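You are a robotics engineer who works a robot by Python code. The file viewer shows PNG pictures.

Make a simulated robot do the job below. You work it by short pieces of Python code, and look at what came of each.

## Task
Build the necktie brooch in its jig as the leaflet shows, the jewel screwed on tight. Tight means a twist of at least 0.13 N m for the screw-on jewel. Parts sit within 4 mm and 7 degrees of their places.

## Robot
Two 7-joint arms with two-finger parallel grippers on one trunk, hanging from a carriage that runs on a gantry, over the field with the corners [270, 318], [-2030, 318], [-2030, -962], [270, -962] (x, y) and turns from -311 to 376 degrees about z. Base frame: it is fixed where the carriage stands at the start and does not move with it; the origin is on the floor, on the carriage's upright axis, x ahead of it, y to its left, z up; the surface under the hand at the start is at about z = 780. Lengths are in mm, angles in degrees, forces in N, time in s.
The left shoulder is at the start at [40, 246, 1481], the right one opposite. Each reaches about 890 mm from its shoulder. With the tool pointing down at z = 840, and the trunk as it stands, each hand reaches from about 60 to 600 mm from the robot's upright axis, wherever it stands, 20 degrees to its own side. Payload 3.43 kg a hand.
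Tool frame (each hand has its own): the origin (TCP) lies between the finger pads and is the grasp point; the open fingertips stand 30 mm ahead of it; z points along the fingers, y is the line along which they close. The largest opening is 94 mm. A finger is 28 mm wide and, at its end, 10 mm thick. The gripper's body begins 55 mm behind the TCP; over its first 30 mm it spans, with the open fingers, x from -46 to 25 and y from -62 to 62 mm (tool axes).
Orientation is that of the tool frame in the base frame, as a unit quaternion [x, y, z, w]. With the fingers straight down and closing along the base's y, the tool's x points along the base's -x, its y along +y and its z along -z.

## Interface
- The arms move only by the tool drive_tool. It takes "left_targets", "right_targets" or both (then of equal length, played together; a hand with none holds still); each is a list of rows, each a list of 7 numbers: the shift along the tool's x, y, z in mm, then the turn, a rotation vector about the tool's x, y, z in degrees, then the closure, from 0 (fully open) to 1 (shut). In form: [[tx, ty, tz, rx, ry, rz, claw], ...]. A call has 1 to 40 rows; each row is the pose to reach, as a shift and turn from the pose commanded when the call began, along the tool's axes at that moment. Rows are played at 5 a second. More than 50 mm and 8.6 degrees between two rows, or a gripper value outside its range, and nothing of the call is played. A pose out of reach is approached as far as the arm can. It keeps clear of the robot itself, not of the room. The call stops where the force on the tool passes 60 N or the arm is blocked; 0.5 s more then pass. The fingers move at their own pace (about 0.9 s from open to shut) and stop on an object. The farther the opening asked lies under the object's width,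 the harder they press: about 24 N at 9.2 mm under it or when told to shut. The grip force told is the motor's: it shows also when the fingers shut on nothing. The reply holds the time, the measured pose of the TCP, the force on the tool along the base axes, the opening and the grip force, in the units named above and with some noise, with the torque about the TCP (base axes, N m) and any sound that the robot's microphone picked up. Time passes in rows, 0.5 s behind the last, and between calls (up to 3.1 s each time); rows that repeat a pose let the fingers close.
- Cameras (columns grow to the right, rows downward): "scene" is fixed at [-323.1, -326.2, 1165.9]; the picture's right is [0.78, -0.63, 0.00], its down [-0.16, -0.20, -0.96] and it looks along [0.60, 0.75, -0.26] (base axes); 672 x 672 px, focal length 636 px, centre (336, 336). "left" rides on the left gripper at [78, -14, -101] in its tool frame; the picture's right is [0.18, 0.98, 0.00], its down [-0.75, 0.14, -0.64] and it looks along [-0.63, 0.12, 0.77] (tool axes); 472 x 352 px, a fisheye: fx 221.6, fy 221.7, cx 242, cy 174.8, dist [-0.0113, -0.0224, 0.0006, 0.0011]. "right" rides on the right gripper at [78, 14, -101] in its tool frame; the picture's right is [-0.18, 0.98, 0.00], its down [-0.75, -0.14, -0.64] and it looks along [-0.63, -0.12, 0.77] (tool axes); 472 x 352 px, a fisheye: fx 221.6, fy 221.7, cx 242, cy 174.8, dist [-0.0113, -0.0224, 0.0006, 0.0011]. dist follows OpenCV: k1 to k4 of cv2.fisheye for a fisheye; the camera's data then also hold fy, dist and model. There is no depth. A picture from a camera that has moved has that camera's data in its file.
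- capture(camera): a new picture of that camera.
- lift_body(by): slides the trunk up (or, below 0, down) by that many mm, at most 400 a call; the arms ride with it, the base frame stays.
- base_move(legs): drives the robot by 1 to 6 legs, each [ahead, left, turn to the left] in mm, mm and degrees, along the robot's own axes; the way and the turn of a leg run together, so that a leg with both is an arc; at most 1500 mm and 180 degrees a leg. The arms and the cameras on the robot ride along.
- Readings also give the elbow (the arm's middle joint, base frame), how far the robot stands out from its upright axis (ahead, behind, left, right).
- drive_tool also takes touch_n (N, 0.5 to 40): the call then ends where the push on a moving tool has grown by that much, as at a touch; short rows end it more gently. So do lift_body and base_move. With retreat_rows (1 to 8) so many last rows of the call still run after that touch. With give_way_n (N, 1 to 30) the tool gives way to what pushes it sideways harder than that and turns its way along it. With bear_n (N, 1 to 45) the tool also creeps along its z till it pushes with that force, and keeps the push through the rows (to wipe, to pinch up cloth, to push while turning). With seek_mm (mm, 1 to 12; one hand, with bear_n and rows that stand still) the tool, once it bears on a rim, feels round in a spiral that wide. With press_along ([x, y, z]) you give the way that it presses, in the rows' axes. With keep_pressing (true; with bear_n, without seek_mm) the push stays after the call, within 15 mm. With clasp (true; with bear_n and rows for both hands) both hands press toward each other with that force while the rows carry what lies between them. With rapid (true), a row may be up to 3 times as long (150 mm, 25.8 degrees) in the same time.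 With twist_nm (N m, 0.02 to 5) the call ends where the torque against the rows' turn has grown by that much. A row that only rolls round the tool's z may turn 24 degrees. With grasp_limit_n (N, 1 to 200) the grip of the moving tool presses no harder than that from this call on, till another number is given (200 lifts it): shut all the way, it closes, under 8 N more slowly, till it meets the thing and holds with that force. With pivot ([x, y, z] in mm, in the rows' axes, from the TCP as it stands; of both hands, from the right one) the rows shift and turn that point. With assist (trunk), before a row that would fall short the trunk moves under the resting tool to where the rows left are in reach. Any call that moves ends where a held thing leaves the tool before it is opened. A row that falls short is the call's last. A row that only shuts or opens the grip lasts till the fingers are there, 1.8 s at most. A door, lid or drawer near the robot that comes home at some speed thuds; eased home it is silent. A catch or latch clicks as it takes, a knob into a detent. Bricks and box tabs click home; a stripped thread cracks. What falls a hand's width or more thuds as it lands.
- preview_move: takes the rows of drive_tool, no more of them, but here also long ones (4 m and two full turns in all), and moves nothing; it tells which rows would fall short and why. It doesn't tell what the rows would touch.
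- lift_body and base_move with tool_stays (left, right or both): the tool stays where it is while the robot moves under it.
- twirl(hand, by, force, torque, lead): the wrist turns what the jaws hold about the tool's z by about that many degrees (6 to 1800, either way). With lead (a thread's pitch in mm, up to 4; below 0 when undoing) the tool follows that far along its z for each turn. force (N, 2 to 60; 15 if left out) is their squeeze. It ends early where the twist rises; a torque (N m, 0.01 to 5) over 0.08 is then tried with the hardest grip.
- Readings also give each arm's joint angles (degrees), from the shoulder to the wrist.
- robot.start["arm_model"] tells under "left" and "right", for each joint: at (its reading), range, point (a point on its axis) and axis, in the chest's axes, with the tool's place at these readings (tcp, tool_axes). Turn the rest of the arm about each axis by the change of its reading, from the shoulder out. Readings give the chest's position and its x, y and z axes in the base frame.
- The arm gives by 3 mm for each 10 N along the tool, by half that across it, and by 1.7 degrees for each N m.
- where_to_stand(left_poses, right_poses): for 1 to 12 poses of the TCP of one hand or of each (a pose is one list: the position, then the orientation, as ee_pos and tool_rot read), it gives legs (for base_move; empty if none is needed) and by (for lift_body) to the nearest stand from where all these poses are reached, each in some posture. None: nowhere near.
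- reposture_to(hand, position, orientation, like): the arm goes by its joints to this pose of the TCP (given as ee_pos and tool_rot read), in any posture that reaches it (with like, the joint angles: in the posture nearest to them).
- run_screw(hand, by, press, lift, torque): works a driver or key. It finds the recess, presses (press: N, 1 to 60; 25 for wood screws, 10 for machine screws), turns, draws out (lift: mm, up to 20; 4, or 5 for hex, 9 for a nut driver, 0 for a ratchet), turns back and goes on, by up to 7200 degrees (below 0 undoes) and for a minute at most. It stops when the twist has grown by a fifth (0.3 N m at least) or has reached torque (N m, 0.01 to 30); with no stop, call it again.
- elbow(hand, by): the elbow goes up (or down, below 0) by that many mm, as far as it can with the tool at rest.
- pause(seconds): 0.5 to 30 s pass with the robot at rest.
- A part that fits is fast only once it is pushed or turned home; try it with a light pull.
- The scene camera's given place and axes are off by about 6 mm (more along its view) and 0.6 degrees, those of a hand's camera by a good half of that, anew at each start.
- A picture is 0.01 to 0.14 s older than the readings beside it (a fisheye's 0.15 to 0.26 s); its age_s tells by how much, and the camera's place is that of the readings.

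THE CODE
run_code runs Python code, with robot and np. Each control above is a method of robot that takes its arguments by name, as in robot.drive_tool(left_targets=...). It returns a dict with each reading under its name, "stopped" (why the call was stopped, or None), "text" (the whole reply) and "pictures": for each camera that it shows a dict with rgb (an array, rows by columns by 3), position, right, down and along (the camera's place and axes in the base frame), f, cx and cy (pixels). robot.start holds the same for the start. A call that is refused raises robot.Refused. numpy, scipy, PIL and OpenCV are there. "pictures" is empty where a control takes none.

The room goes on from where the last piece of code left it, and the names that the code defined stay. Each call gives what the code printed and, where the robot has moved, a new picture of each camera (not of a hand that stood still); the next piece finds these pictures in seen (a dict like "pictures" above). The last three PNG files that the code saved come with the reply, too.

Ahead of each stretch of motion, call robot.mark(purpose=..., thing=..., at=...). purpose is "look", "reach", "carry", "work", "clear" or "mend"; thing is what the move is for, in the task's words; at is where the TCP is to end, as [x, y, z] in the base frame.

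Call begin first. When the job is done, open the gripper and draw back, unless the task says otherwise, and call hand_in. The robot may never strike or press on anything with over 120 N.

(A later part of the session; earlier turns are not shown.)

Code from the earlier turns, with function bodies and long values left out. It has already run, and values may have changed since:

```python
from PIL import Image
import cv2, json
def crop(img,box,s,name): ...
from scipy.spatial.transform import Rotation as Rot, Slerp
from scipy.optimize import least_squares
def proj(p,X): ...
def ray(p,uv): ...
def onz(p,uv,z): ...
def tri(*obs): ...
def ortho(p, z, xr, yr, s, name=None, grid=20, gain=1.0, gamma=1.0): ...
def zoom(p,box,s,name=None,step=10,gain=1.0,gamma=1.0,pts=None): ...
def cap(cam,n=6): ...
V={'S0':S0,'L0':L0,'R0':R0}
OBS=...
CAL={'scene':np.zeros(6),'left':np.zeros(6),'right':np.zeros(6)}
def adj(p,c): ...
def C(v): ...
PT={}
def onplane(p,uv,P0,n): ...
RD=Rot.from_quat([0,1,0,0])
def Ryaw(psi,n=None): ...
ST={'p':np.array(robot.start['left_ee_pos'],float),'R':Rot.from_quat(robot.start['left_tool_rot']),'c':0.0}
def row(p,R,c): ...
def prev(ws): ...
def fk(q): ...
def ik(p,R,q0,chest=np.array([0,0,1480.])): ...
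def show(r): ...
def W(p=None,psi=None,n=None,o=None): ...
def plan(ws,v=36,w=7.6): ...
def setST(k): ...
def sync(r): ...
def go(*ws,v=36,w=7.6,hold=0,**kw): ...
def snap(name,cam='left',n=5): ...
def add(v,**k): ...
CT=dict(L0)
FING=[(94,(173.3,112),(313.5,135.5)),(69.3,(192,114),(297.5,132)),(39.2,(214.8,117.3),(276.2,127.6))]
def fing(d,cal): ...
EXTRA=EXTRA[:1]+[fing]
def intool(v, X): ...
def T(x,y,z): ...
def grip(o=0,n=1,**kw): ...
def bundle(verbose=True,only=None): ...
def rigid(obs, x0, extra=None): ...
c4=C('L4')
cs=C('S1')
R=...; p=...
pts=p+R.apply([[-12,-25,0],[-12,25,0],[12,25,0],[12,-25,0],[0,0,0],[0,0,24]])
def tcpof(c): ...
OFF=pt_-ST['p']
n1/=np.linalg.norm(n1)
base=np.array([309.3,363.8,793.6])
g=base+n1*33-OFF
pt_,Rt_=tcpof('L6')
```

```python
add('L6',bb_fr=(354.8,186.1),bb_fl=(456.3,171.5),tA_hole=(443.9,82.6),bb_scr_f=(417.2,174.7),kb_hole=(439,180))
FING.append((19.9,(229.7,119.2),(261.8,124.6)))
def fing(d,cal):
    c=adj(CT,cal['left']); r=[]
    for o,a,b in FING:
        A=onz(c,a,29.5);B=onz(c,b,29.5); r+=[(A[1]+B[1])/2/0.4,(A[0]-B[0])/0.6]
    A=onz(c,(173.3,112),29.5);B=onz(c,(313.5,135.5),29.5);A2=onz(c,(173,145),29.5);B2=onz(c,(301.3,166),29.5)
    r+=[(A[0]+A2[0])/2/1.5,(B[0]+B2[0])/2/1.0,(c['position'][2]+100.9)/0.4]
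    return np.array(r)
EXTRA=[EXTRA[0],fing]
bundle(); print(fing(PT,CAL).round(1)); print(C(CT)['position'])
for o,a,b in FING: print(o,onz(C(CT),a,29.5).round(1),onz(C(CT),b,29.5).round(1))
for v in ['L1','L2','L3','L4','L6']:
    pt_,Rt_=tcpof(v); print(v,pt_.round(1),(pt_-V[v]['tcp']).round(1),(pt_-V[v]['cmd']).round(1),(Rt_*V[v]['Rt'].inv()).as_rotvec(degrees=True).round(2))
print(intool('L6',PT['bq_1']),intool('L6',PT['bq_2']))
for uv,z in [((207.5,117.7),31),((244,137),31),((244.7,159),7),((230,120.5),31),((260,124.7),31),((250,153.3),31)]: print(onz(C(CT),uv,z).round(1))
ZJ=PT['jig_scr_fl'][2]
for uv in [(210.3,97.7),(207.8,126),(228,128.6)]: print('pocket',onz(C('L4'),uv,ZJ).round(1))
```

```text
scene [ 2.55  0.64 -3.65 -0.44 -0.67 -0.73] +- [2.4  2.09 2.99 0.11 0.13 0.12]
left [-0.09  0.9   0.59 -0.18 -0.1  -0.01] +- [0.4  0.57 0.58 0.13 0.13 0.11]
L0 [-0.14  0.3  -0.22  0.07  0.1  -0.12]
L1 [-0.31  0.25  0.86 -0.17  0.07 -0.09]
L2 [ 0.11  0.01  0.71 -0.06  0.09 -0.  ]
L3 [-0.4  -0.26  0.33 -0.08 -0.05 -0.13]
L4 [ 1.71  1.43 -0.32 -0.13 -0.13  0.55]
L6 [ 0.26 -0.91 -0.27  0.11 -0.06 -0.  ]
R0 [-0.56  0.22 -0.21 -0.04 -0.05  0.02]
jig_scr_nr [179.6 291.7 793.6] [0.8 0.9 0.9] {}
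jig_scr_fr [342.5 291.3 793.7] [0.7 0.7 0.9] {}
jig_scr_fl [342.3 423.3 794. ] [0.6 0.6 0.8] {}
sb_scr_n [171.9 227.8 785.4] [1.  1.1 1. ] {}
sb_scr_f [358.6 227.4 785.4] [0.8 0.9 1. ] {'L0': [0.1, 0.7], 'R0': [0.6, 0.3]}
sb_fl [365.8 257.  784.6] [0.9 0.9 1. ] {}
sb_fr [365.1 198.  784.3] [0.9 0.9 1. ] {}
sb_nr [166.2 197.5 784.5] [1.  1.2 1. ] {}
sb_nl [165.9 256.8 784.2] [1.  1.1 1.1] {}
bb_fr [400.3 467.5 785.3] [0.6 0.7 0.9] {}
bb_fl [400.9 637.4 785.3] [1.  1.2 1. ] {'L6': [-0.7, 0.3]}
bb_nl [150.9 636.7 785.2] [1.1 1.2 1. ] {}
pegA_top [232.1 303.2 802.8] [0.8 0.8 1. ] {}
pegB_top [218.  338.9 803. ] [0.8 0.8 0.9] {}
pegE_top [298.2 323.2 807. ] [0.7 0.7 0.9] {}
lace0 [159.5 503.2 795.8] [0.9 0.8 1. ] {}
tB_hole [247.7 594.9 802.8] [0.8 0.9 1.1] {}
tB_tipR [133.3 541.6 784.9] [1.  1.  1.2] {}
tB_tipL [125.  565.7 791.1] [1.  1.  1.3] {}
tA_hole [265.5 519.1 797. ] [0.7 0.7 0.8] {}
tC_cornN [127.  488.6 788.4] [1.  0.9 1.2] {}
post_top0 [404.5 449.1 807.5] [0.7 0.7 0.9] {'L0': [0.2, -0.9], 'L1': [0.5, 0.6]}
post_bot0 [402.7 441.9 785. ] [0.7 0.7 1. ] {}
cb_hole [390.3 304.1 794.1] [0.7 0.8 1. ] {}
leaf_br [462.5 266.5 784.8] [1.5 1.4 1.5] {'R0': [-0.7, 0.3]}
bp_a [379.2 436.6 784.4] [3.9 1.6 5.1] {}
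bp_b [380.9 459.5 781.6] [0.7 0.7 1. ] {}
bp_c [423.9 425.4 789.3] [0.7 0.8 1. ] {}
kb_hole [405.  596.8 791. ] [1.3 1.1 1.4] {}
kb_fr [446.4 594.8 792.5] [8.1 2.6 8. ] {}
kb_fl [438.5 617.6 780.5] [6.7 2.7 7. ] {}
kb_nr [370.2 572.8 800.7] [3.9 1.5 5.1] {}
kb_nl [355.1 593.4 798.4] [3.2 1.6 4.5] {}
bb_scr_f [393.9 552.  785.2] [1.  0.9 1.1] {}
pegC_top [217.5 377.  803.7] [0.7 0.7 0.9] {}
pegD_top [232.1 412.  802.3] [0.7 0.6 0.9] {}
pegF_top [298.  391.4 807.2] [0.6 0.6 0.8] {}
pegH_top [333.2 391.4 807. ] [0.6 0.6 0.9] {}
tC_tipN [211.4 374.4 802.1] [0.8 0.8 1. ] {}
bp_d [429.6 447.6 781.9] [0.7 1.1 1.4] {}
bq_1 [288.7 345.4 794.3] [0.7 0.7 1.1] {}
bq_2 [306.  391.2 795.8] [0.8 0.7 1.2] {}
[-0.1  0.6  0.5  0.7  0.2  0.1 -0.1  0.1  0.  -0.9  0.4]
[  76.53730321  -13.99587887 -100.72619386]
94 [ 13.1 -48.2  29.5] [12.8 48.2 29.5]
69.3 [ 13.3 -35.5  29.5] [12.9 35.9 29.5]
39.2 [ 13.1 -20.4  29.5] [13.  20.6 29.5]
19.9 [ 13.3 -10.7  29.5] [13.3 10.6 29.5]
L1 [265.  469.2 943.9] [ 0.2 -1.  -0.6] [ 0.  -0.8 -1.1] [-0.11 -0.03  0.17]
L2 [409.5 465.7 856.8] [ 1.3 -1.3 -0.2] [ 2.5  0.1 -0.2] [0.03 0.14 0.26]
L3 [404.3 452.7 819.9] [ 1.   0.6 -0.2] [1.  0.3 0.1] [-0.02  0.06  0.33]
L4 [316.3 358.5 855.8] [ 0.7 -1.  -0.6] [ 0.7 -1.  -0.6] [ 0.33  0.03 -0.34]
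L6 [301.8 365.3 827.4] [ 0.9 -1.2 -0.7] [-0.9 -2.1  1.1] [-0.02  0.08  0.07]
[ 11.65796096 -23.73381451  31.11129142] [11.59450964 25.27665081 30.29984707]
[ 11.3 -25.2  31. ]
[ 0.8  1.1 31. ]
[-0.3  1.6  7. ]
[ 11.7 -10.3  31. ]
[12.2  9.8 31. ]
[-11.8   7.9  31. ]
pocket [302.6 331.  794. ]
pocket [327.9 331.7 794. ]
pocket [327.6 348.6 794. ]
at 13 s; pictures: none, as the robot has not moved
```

```python
OFF=np.array([0.8,-1.1,-0.6]); POST=np.array([315.4,357.2,794.])
robot.mark(purpose='mend',thing='back plate with post',at=[314.8,358.3,826])
r=go(W(T(1.0,0.3,-3.2),o=12))
r=grip(0,grasp_limit_n=10)
r=go(W([307,363,834],-13,[-0.1,0.03,1]),W([314.8,358.3,832.5],-1.5,[0,0,1]),v=6,w=5)
snap('L7'); zoom(V['L7'],(160,80,330,190),8,'a.png',gamma=0.8)
```

```text
2 rows stopped None | t 14.3 pos [300.4 367.  829.6] err [-0.8 -1.2  0.3] rot err [-0.02  0.32  0.02] F [-0.1, 0.9, 0.0] T [-0.02, -0.03, -0.02] open 14.0 grip 0.2 q [-14.7, 44.7, -21.9, 89.6, -34.8, -36.3, 46.2] elbow [4.1, 475.7, 1233.0] chest [0.2, -0.3, 1479.2]
   left joints allow a turn about the tool's z of : [250.0, -200.0]
stopped None | t 15.7 pos [300.5 366.8 829.7] err [-0.7 -1.4  0.4] rot err [-0.02  0.32  0.02] F [0.5, 0.0, 1.0] T [-0.02, 0.01, 0.03] open 3.6 grip 9.8 q [-14.7, 44.7, -21.9, 89.6, -34.9, -36.2, 46.3] elbow [4.1, 475.7, 1233.0] chest [0.2, -0.3, 1479.2]
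   left_mean force : [0.02, -0.33, 0.4]
   right_mean force : [-0.29, 0.16, -0.03]
   left joints allow a turn about the tool's z of : [250.0, -200.0]
6 rows stopped None | t 17.4 pos [313.7 357.2 831.8] err [-1.1 -1.1 -0.7] rot err [0.12 0.11 0.12] F [0.2, -0.8, -0.4] T [0.0, 0.01, 0.01] open 3.6 grip 10.1 q [-6.1, 35.4, -15.5, 82.7, -56.1, -50.7, 69.9] elbow [39.1, 433.4, 1199.9] chest [0.2, -0.3, 1479.2]
   left joints allow a turn about the tool's z of : [280.0, -230.0]
at 17 s; pictures: scene, left, a.png
```

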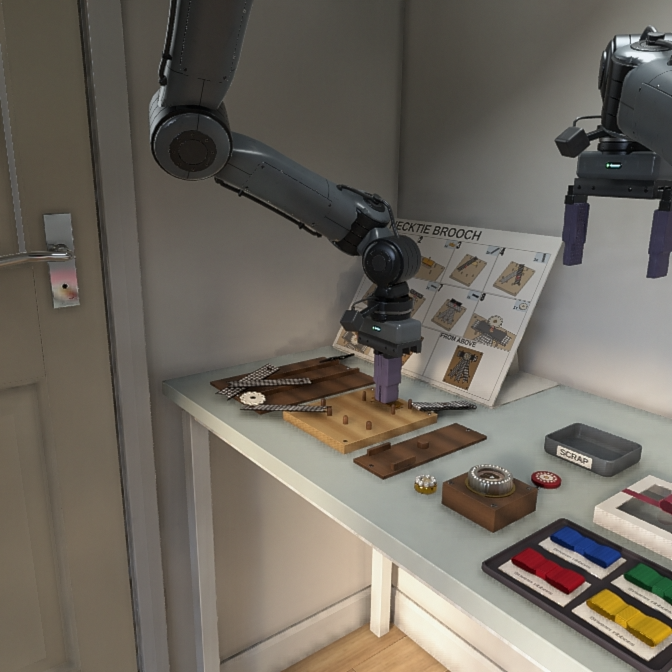

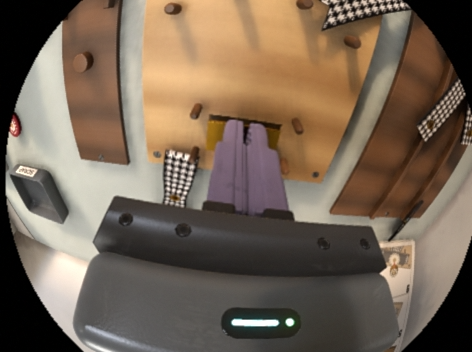

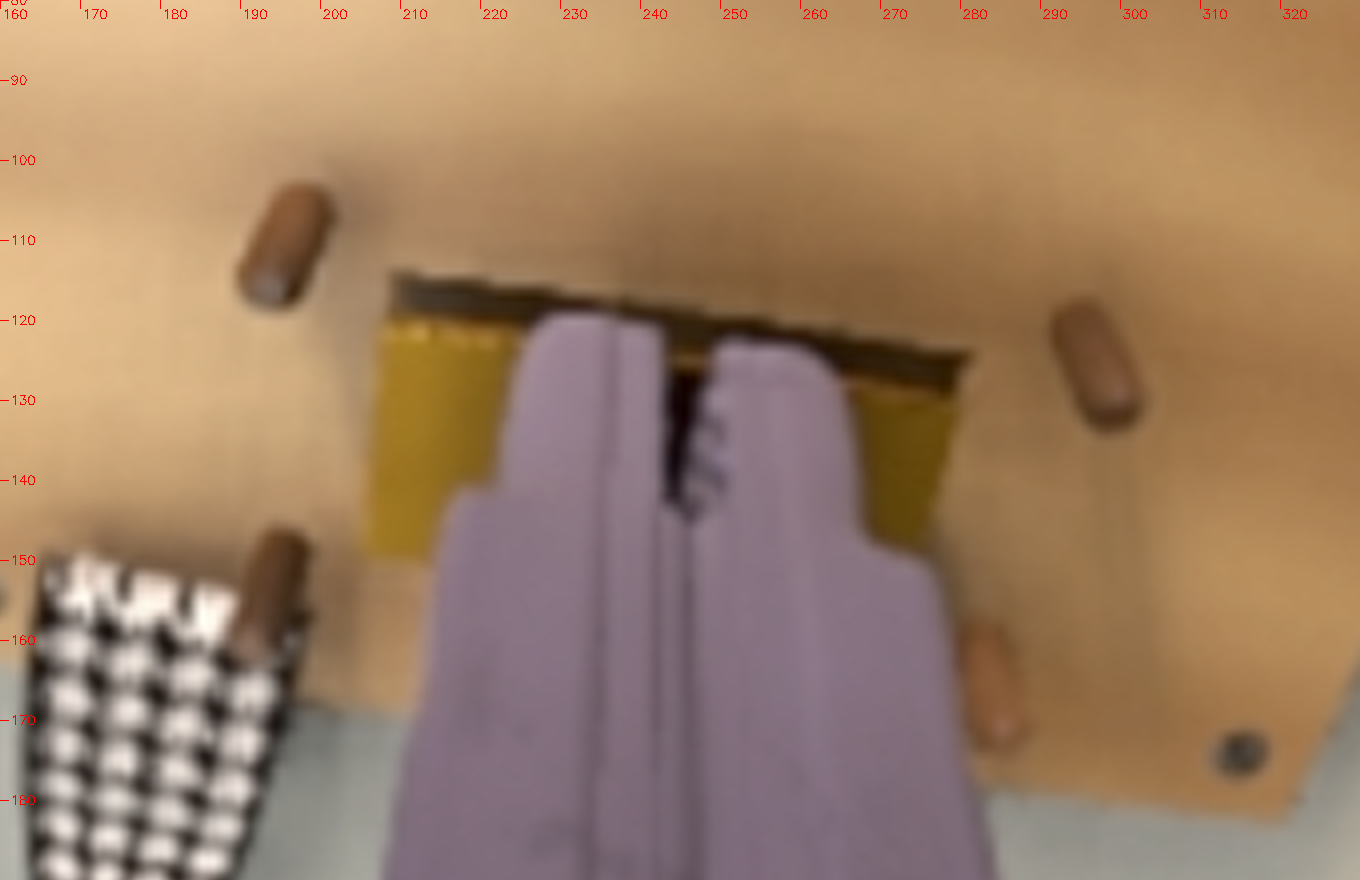

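```python
add('L7',jig_scr_fl=(315.1,174.2),pegE_top=(194,115),pegF_top=(299,130),pegH_top=(285.3,170.5))
bundle(only=['L7'])
pt_,Rt_=tcpof('L7'); print(pt_,pt_-V['L7']['tcp'],(Rt_*ST['R'].inv()).as_rotvec(degrees=True))
for uv in [(208.6,113.7),(281.6,124)]: print('pocket',onz(C('L7'),uv,794).round(1))
for z in [797,798.5,800]:
    print(z,[onz(C('L7'),uv,z).round(1) for uv in [(207.5,120.8),(279.8,130),(205,149.5)]])
```

```text
scene [ 2.63  0.53 -3.02 -0.44 -0.68 -0.73] +- [2.38 2.08 2.93 0.11 0.13 0.12]
left [-0.08  0.89  0.57 -0.18 -0.12 -0.  ] +- [0.4  0.55 0.56 0.13 0.13 0.11]
L7 [-0.79 -0.35  0.23  0.01 -0.15  0.08]
jig_scr_fl [342.3 423.5 794.2] [0.6 0.6 0.8] {}
pegE_top [298.3 323.5 807.2] [0.6 0.6 0.9] {}
pegF_top [298.  391.7 807.4] [0.6 0.5 0.8] {}
pegH_top [333.  391.8 807.1] [0.6 0.6 0.8] {}
[314.11091728 356.50394059 832.3007472 ] [ 0.41091728 -0.69605941  0.5007472 ] [0.06286872 0.22719659 0.16797286]
pocket [302.5 331.3 794. ]
pocket [302.3 382.8 794. ]
797 [array([306.6, 331.3, 797. ]), array([305.7, 381.9, 797. ]), array([330.5, 331.2, 797. ])]
798.5 [array([305.8, 331.5, 798.5]), array([305. , 381.5, 798.5]), array([329.4, 331.3, 798.5])]
800 [array([305. , 331.6, 800. ]), array([304.2, 381. , 800. ]), array([328.4, 331.5, 800. ])]
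at 17 s; pictures: none, as the robot has not moved
```

```python
p=ST['p']+[-1.4,0.6,0]
r=go(W(p+[0,0,-1.5],-2.1),W(p+[0,0,-10]),v=2,touch_n=4)
snap('L8'); zoom(V['L8'],(160,80,330,190),8,'a.png',gamma=0.8)
V['S3']=cap('scene',6); zoom(V['S3'],(350,375,440,425),14,'b.png',gamma=0.8)
```

```text
7 rows stopped stopped in row 7 (left hand): the force on the tool changed by as much as was asked; the commanded pose now lies on the row's line, as far along as the tool got | t 19.2 pos [312.5 357.1 825.5] err [-0.9 -1.8  3. ] rot err [0.12 0.23 0.15] F [0.2, -0.4, 0.6] T [-0.03, -0.03, -0.03] open 3.6 grip 10.4 q [-5.9, 35.3, -16.4, 81.5, -54.3, -50.0, 68.2] elbow [42.2, 433.1, 1195.9] chest [-0.0, -0.4, 1480.3]
   left joints allow a turn about the tool's z of : [280.0, -230.0]
   stopped in row 7 (left hand) : the force on the tool changed by as much as was asked; the commanded pose now lies on the row's line, as far along as the tool got
at 19 s; pictures: scene, left, a.png, b.png
```

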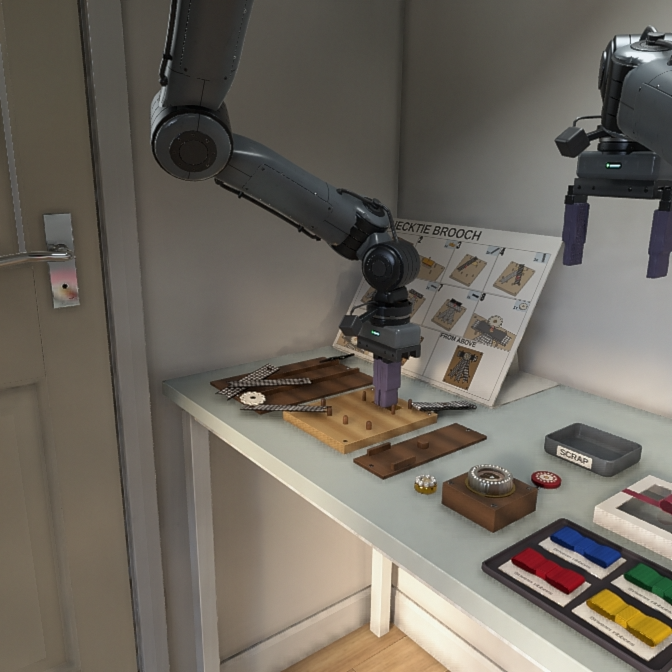

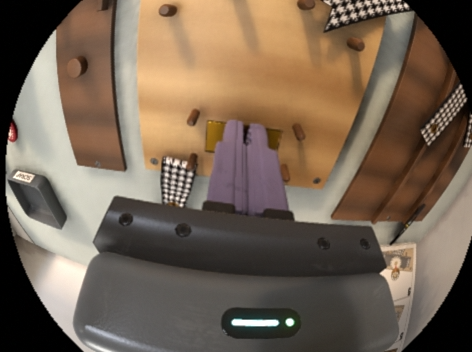

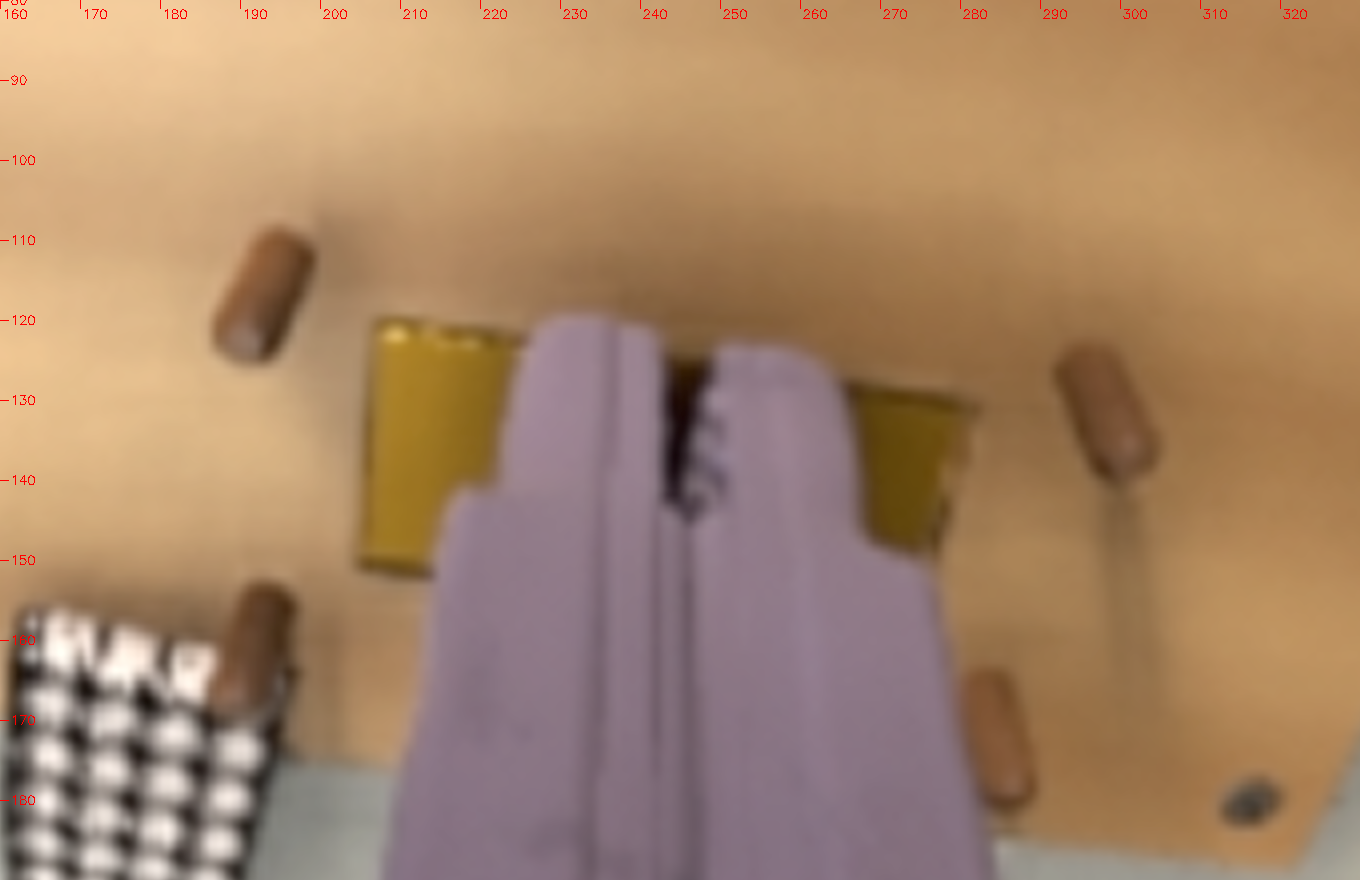

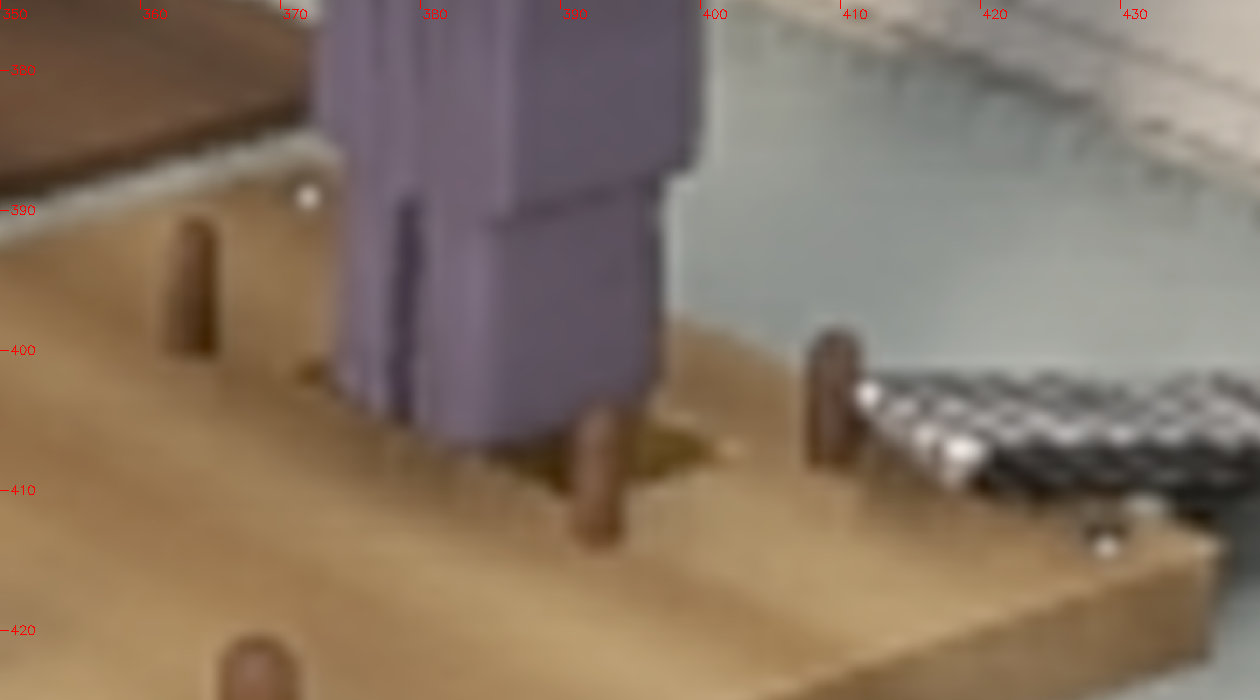

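```python
setST([313.4,358.9,825.5,-2.1,0,0,0])
def go(*ws,v=36,w=7.6,hold=0,**kw):
    k0=np.array([*ST['p'],ST['psi'],ST['n'][0]/ST['n'][2],ST['n'][1]/ST['n'][2],ST['o']])
    rows,ks=plan(ws,v,w); rows=rows+[rows[-1]]*hold
    assert len(rows)<=40,len(rows)
    pv=robot.preview_move(left_targets=rows)
    if 'every row is in reach' not in pv['text'] and 'assist' not in kw: print('PREVIEW',pv['text']); raise RuntimeError('reach')
    r=robot.drive_tool(left_targets=rows,**kw); setST(ks[-1]); print(len(rows),'rows',end=' ')
    if r['stopped']:
        if "row's line" in r['stopped']:
            K=np.vstack([k0,ks]); t=np.linspace(0,len(K)-1,2000); KK=np.stack([np.interp(t,np.arange(len(K)),K[:,j]) for j in range(7)],1)
            setST(KK[np.argmin(np.linalg.norm(KK[:,:3]-r['left_ee_pos'],axis=1))])
        else: sync(r)
    show(r); return r
add('L8',jig_scr_fl=(316.4,180.2),pegE_top=(191,122),pegF_top=(301,136.5),pegH_top=(285.7,177.5))
print('rail1 end',tri((C('L6'),(400.5,185)),(C('L1'),(325.5,144.3)),(C('S0'),(357.5,367.5)),(C('L0'),(218.7,193))))
from scipy.optimize import minimize
from scipy.ndimage import map_coordinates, gaussian_filter
def Rp(yaw,sx,sy):
    n=np.array([sx,sy,1.]); return Ryaw(yaw,n)*RD.inv()
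def gray(p):
    return p['rgb'].astype(np.float32).mean(2)
def samp(c,X,g=None):
    uv=proj(c,X); g=gray(c) if g is None else g
    ok=(uv[...,0]>1)&(uv[...,0]<g.shape[1]-2)&(uv[...,1]>1)&(uv[...,1]<g.shape[0]-2)
    if c.get('model')=='fisheye': ok&=np.hypot(uv[...,0]-242,uv[...,1]-174.8)<232
    return map_coordinates(g,[uv[...,1],uv[...,0]],order=1),ok
def rect(c,p,R,ar,br,s,gamma=0.8,lines=()):
    a,b=np.meshgrid(np.arange(ar[0],ar[1],1/s),np.arange(br[1],br[0],-1/s))
    X=p+R.apply(np.stack([a,b,0*a],-1).reshape(-1,3)).reshape(*a.shape,3); uv=proj(c,X).astype(np.float32)
    im=cv2.remap(c['rgb'],uv[...,0],uv[...,1],cv2.INTER_CUBIC); im=np.ascontiguousarray((255*(im/255.)**gamma).astype(np.uint8))
    for (a0,b0,a1,b1) in lines: cv2.line(im,(int(round((a0-ar[0])*s)),int(round((br[1]-b0)*s))),(int(round((a1-ar[0])*s)),int(round((br[1]-b1)*s))),(0,255,0),1)
    return im
TL=[(-125,12.5,13,12.5),(-125,-12.5,13,-12.5),(13,-12.5,13,12.5),(-2,0,2,0),(0,-2,0,2),(-125,-12.5,-125,12.5)]
def planefit(views,p,yaw,s0,ar,br=(-11,11)):
    a,b=np.meshgrid(np.arange(ar[0],ar[1],0.7),np.arange(br[0],br[1],0.7)); M=np.stack([a,b,0*a],-1).reshape(-1,3)
    cs=[C(v) for v in views]; gs=[gray(c) for c in cs]
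    def f(x):
        X=p+[0,0,x[0]]+Rp(yaw,x[1]/50,x[2]/20).apply(M); S=[samp(c,X,g) for c,g in zip(cs,gs)]; t=0;n=0
        for i in range(len(S)):
            for j in range(i):
                m=S[i][1]&S[j][1]
                if m.sum()>200: t+=np.corrcoef(S[i][0][m],S[j][0][m])[0,1]*m.sum(); n+=m.sum()
        return -t/n
    best=min((minimize(f,[0,s0[0]*50+d,s0[1]*20+e],method='Nelder-Mead',options=dict(xatol=.02,fatol=1e-4,initial_simplex=np.array([0,s0[0]*50+d,s0[1]*20+e])+np.vstack([np.zeros(3),np.eye(3)*.7]))) for d in (-1,1) for e in (-1,1)),key=lambda s:s.fun)
    x=best.x; print('dz',x[0].round(2),'slopes',(x[1]/50).round(3),(x[2]/20).round(3),'ncc',-best.fun); return p+[0,0,x[0]],Rp(yaw,x[1]/50,x[2]/20)
pA,RA=planefit(['L0','L1','L4','L2'],PT['tA_hole'],-27,(0.02,-0.02),(-100,10))
pB,RB=planefit(['L0','L1','L4'],PT['tB_hole'],19,(-0.03,-0.28),(-60,10))
Image.fromarray(np.vstack([rect(C(v),pA,RA,(-140,25),(-20,20),6,lines=TL) for v in ['L0','L1','L4','L2','S0']])).save('a.png')
Image.fromarray(np.vstack([rect(C(v),pB,RB,(-140,25),(-20,20),6,lines=TL) for v in ['L0','L1','L4','S0']])).save('b.png')
for nm,p,R in [('A',pA,RA),('B',pB,RB)]:
    print(nm,(p+R.apply([[0,0,0],[-45,-12,0],[-45,12,0],[-125,-12,0],[-125,12,0]])).round(1))
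```

```text
rail1 end (array([394.2, 521.8, 795.3]), [[0.2, -0.3], [0.4, 0.0], [0.4, -0.3], [-0.2, -0.5]])
dz 0.13 slopes -0.002 -0.042 ncc 0.8343629596718052
dz -0.74 slopes 0.006 -0.29 ncc 0.8451425136867555
A [[265.5 519.3 797.3]
 [220.  529.  797.7]
 [230.9 550.4 798.6]
 [148.7 565.3 799.1]
 [159.6 586.7 800. ]]
B [[247.6 595.  802.3]
 [209.  570.  795.2]
 [201.2 591.8 801.6]
 [133.3 544.9 788.4]
 [125.5 566.7 794.8]]
at 19 s; pictures: a.png, b.png
```

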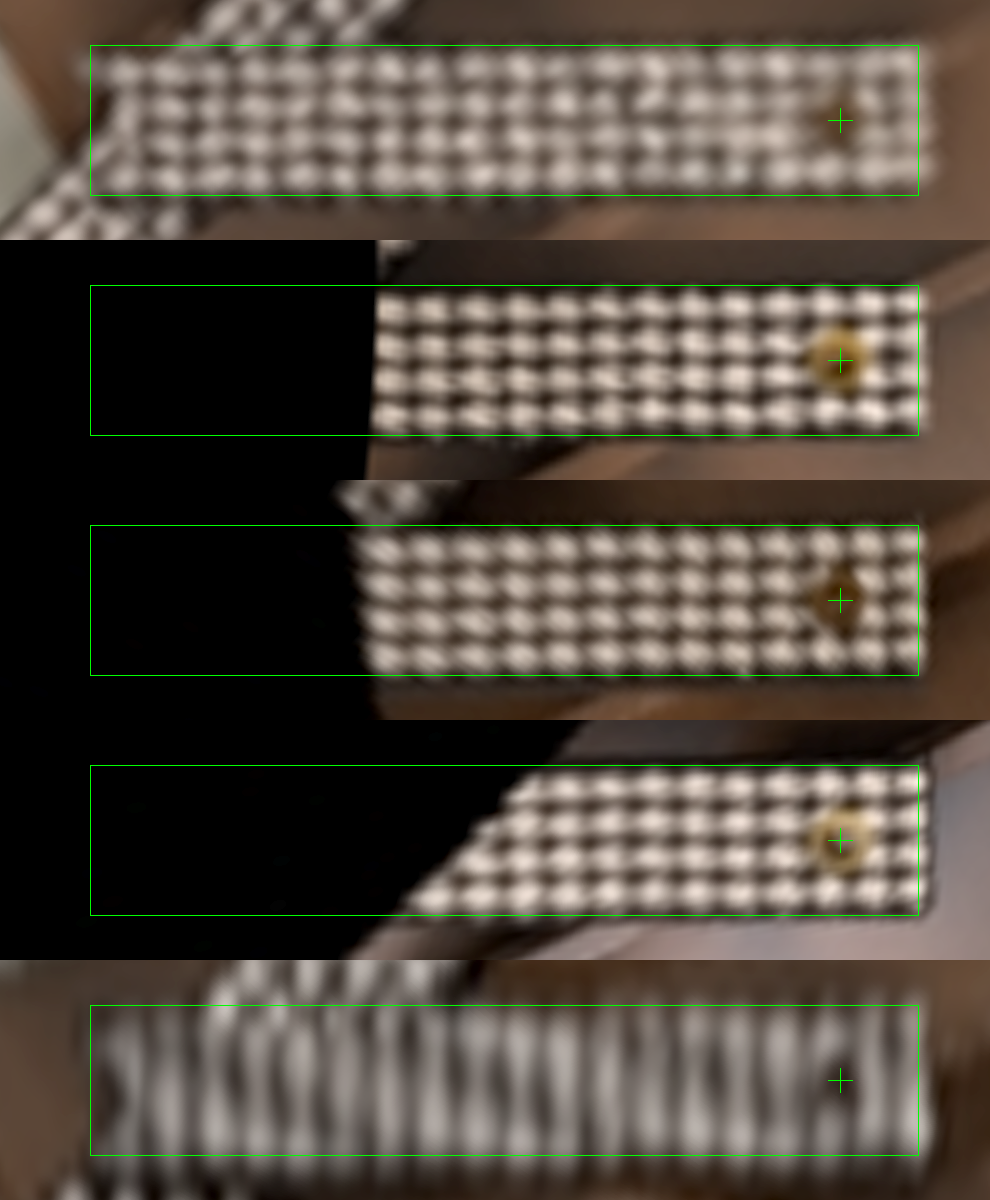

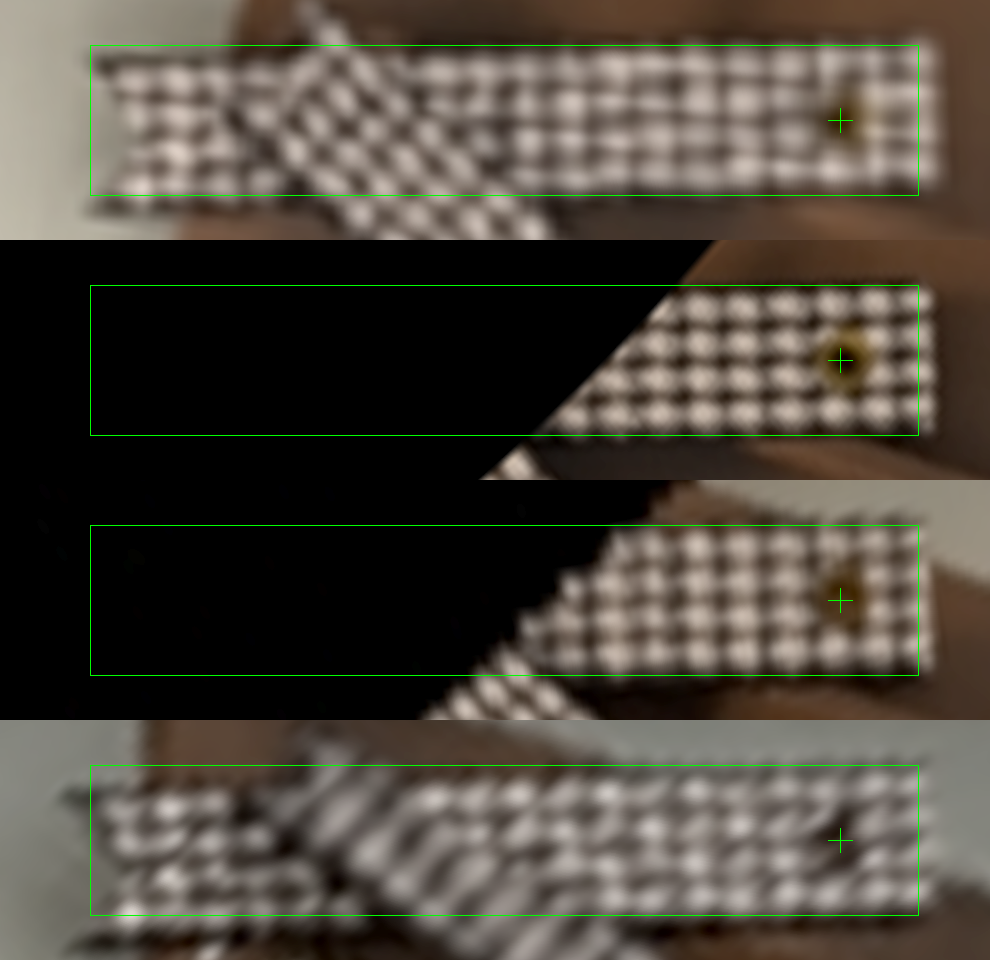

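```python
robot.mark(purpose='clear',thing='back plate with post',at=[313.4,358.9,858])
r=grip(16)
r=go(W([313.4,358.9,858],o=36),v=16)
snap('L9'); zoom(V['L9'],(180,80,320,170),10,'a.png',gamma=0.8)
V['S4']=cap('scene',6); zoom(V['S4'],(350,375,440,425),14,'b.png',gamma=0.8)
```

```text
stopped None | t 19.9 pos [312.4 357.1 825.5] err [-1.  -1.8  0. ] rot err [0.12 0.23 0.15] F [-1.0, 0.2, 0.1] T [-0.01, 0.03, 0.01] open 15.5 grip 0.1 q [-5.9, 35.3, -16.4, 81.5, -54.3, -50.0, 68.2] elbow [42.2, 433.1, 1195.9] chest [-0.0, -0.4, 1480.4]
   left_mean force : [-0.12, 0.06, 0.34]
   right_mean force : [0.04, -0.21, -0.05]
   left joints allow a turn about the tool's z of : [280.0, -230.0]
3 rows stopped None | t 21.0 pos [311.5 356.9 860.5] err [-1.9 -2.   2.5] rot err [0.12 0.11 0.04] F [-0.5, 0.0, -0.6] T [-0.02, 0.0, 0.02] open 35.9 grip 0.0 q [-7.3, 36.2, -12.4, 88.0, -63.1, -52.5, 75.3] elbow [33.3, 440.6, 1201.2] chest [-0.0, -0.4, 1480.4]
   left joints allow a turn about the tool's z of : [280.0, -240.0]
at 21 s; pictures: scene, left, a.png, b.png
```

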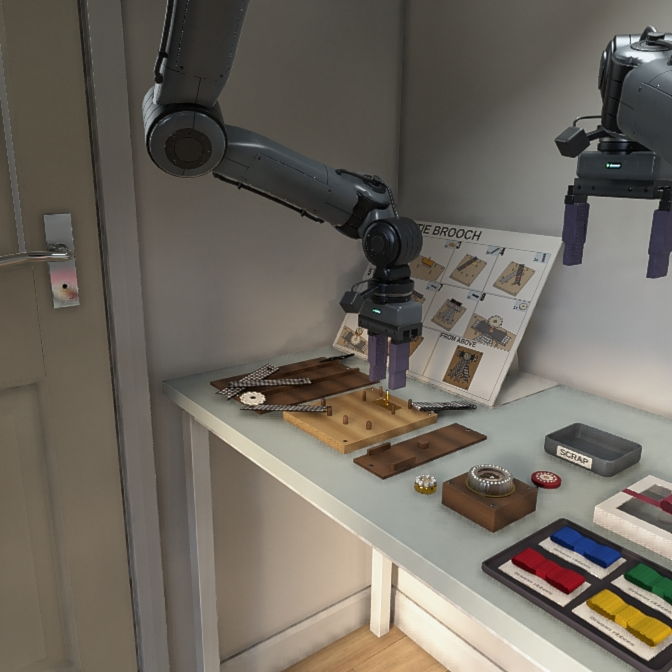

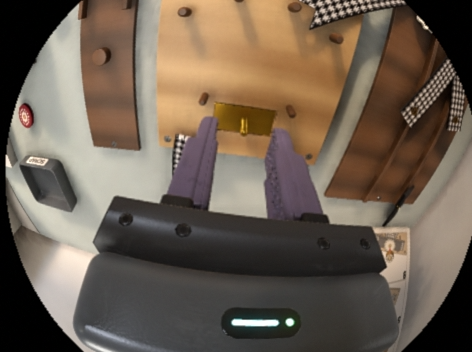

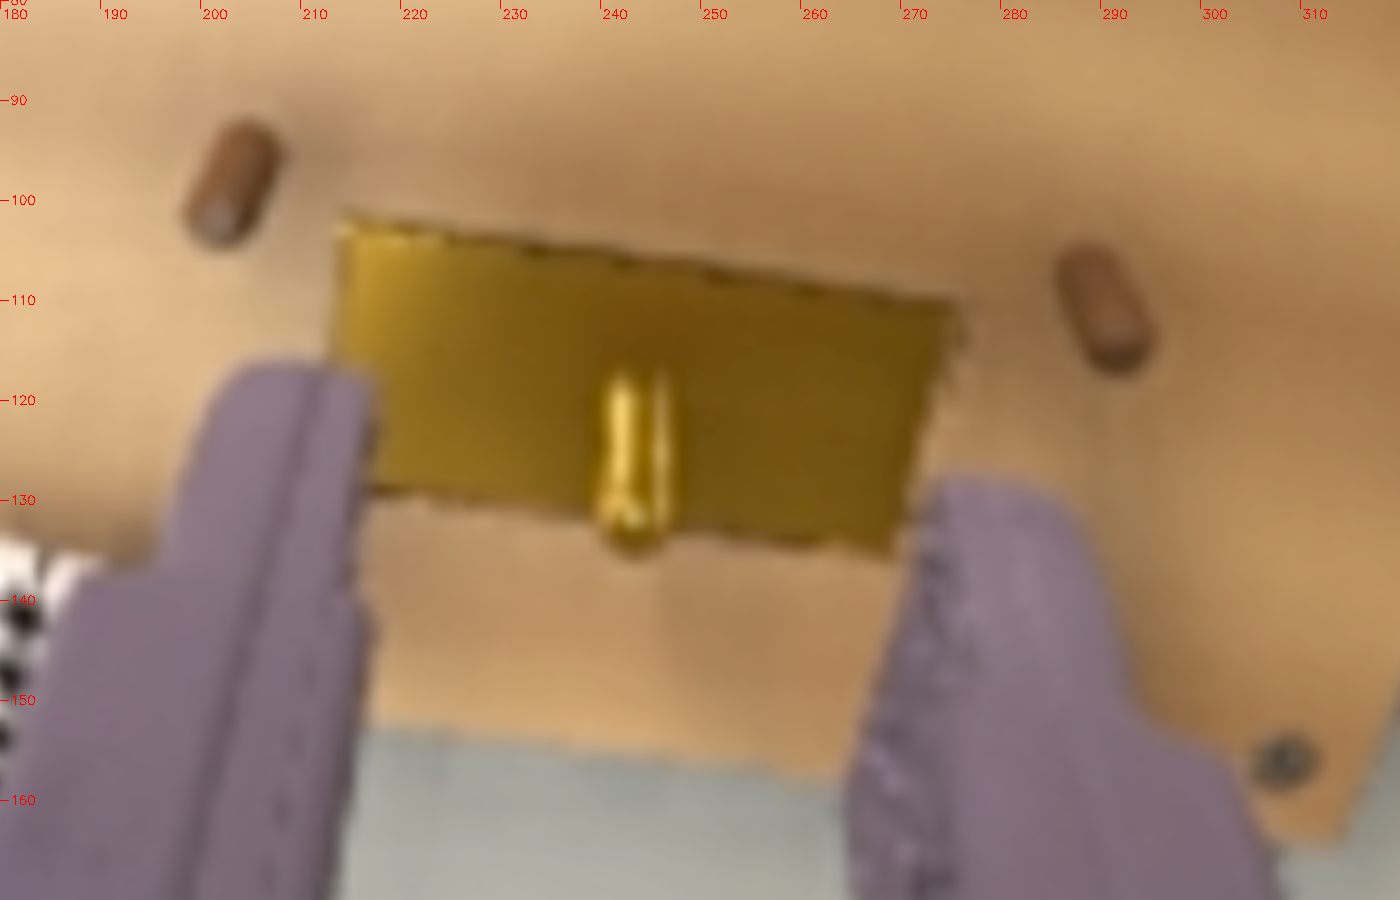

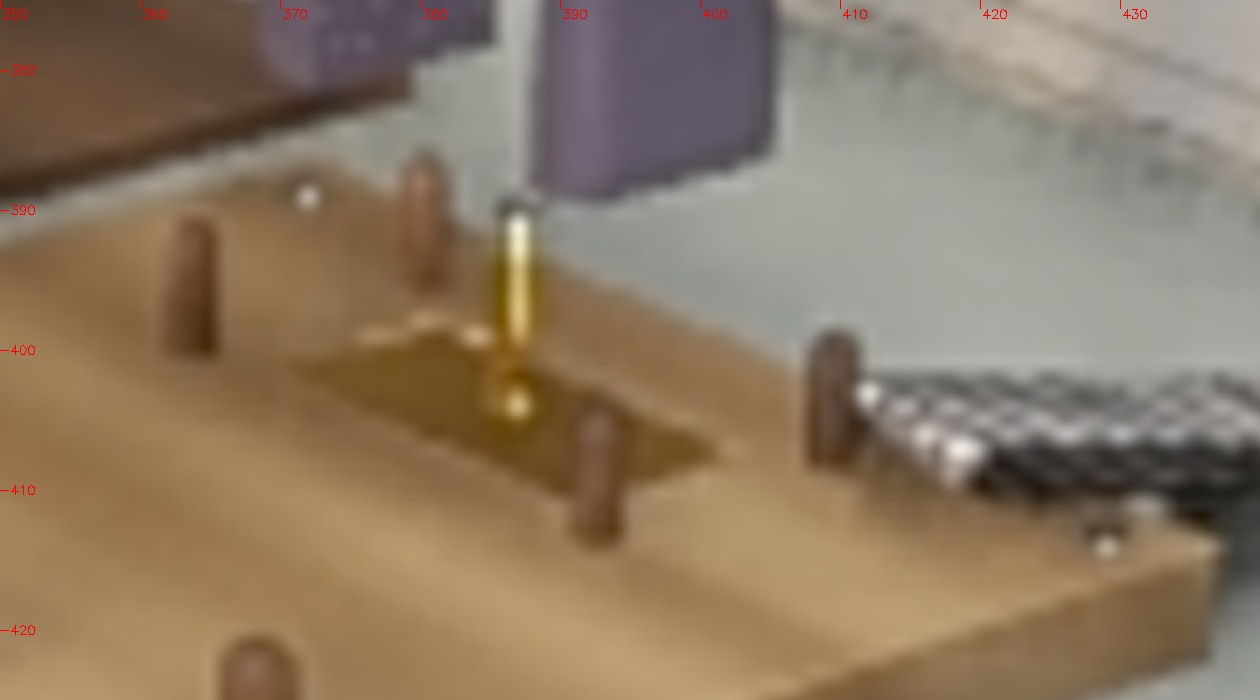

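```python
add('L9',jig_scr_fl=(308.5,156.1),pegE_top=(201.9,101.6),pegF_top=(291.8,114.5),post=(243.4,132.3)); add('S4',post=(387,390.3))
print(tri((C('L9'),(243.4,132.3)),(C('S4'),(387,390.3))))
ST['p']=ST['p']+[-1,-1.3,0]
gA=pA+RA.apply([-5,0,26]); nA=RA.apply([0,0,1])
robot.mark(purpose='reach',thing='first tail',at=gA.tolist())
r=go(W([285,460,866],-19),W(gA+nA*20,-26.7,nA,o=33),hold=1)
snap('L10'); zoom(V['L10'],(150,0,350,170),7,'a.png',gamma=0.8,pts=[proj(C('L10'),PT[n]) for n in PT])
Image.fromarray(rect(C('L10'),pA,RA,(-130,25),(-35,35),9,lines=TL)).save('b.png')
```

```text
(array([315.2, 357. , 817. ]), [[-0.4, 0.5], [-0.3, 0.1]])
7 rows stopped None | t 22.7 pos [262.5 519.5 843.7] err [ 1.5 -0.1  0.3] rot err [-0.2   0.03 -0.01] F [0.2, 0.9, -0.2] T [0.02, -0.01, -0.01] open 32.7 grip 0.0 q [-14.2, 52.3, -12.8, 77.4, -51.6, -31.3, 39.6] elbow [15.8, 507.8, 1265.4] chest [0.1, -0.4, 1480.4]
   left joints allow a turn about the tool's z of : [240.0, -360.0]
at 23 s; pictures: scene, left, a.png, b.png
```

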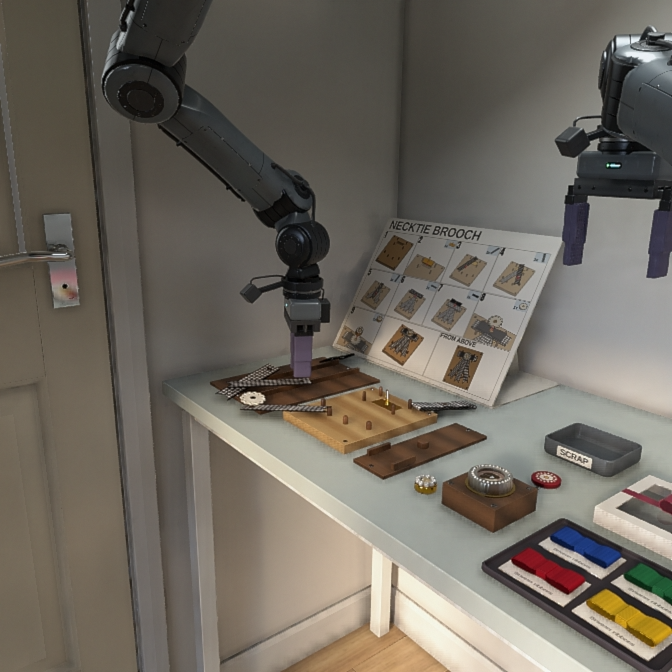

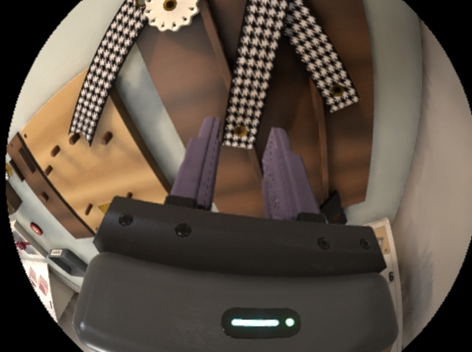

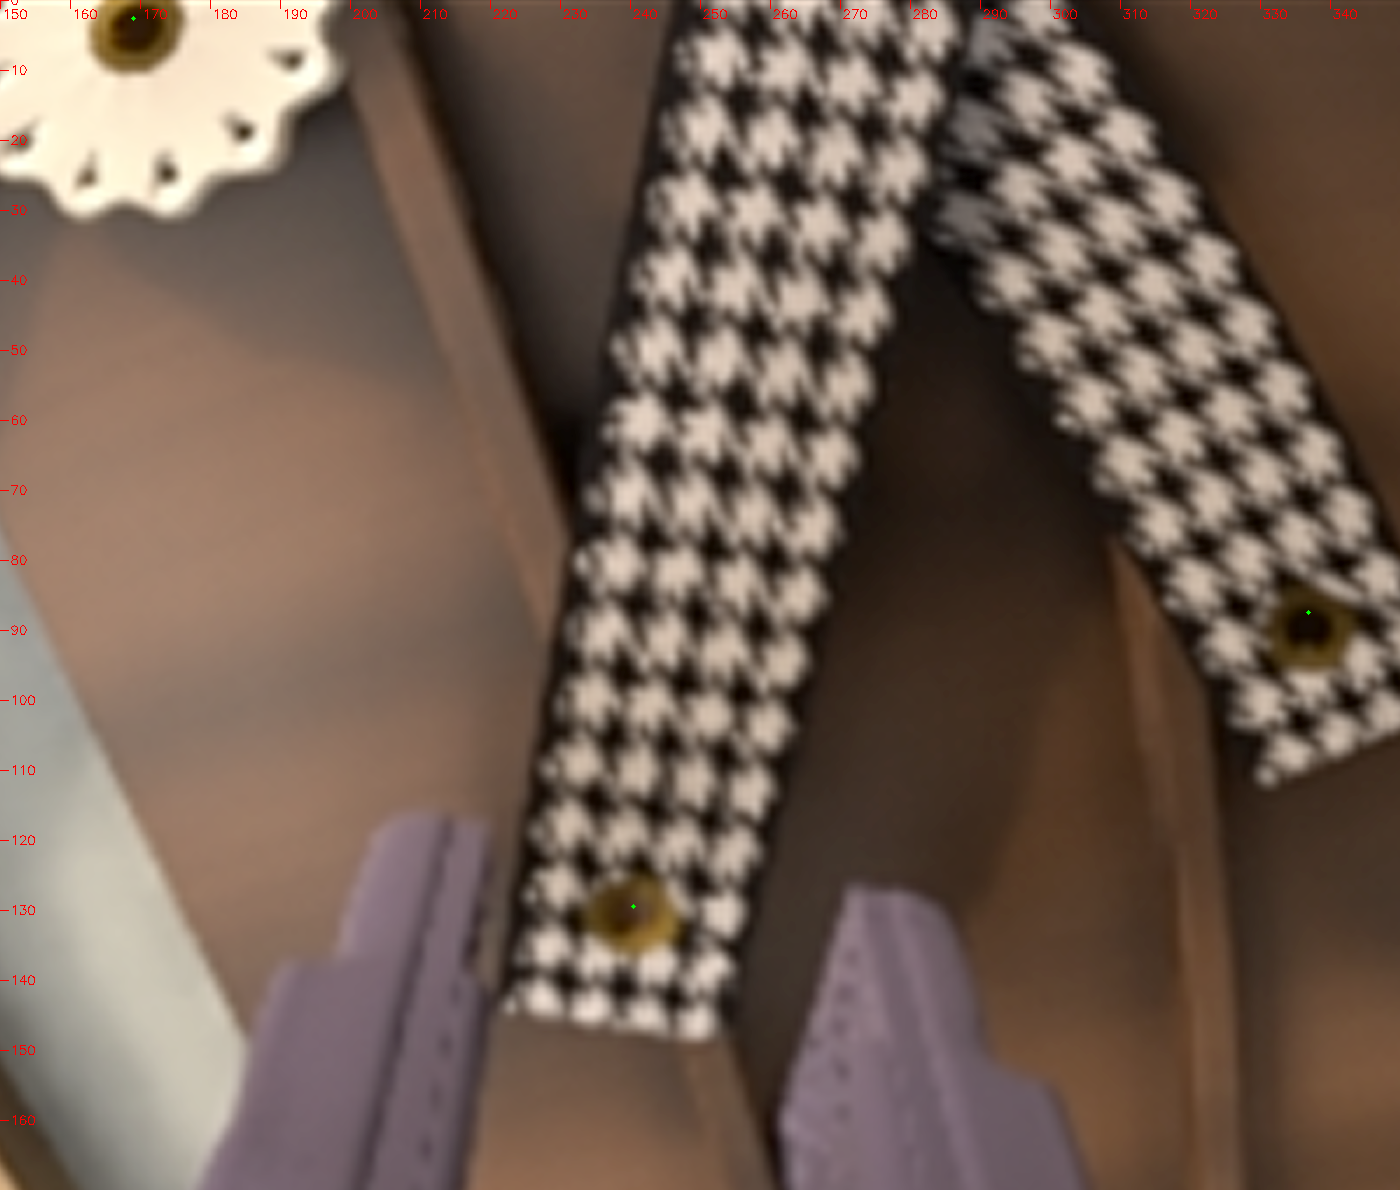

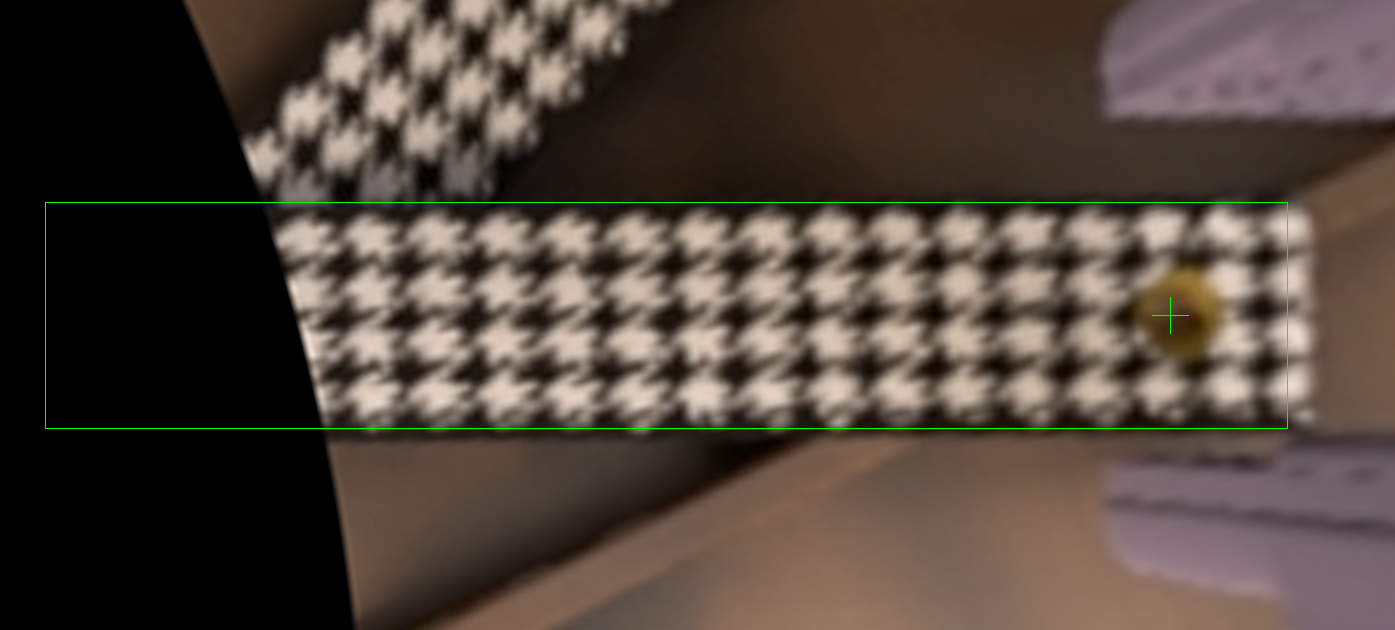

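```python
add('L10',tA_hole=(240.2,130.6),tB_hole=(336.9,89.7),lace0=(169.4,3.8))
zoom(V['L10'],(20,0,220,215),6,'c.png',gamma=0.8)
bundle(only=['L9','L10'])
pA,RA=planefit(['L10','L1','L4','L2','L3'],PT['tA_hole'],-26.6,(0.0,-0.04),(-100,10))
print(pA,intool('L10',pA),intool('L10',pA+RA.apply([-80,0,0])),intool('L10',pA+RA.apply([0,12,0])))
TL=[(-126,13,14,13),(-126,-13,14,-13),(14,-13,14,13),(-2,0,2,0),(0,-2,0,2),(-126,-13,-126,13)]
Image.fromarray(np.vstack([rect(C(v),pA,RA,(-110,25),(-20,20),10,lines=TL,gamma=0.6) for v in ['L10','L3']])).save('b.png')
```

```text
scene [ 2.44  0.54 -2.75 -0.44 -0.66 -0.73] +- [2.34 2.05 2.81 0.11 0.13 0.11]
left [-0.05  0.87  0.56 -0.18 -0.12 -0.01] +- [0.4  0.54 0.54 0.13 0.13 0.11]
L10 [-0.05 -0.63 -0.35  0.06  0.04 -0.12]
L9 [-0.44  0.15 -0.3  -0.02 -0.04 -0.03]
jig_scr_fl [342.4 423.4 794.2] [0.5 0.5 0.7] {}
pegE_top [298.5 323.3 807.2] [0.6 0.5 0.8] {}
lace0 [159.8 503.3 796. ] [0.8 0.7 0.9] {}
tB_hole [248.  594.9 803.1] [0.8 0.8 1. ] {}
tA_hole [265.6 519.2 797.2] [0.6 0.6 0.7] {}
pegF_top [298.2 391.6 807.5] [0.5 0.5 0.7] {}
post [314.9 356.6 817.2] [0.8 0.6 1.1] {}
dz 0.18 slopes -0.001 -0.041 ncc 0.9038209829823793
[265.62958038 519.16833218 797.38170658] [-2.88999009 -0.94067933 45.82268298] [77.1097677  -0.79234543 45.95210682] [-2.91216307 11.05920588 45.77510808]
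at 23 s; pictures: c.png, b.png
```

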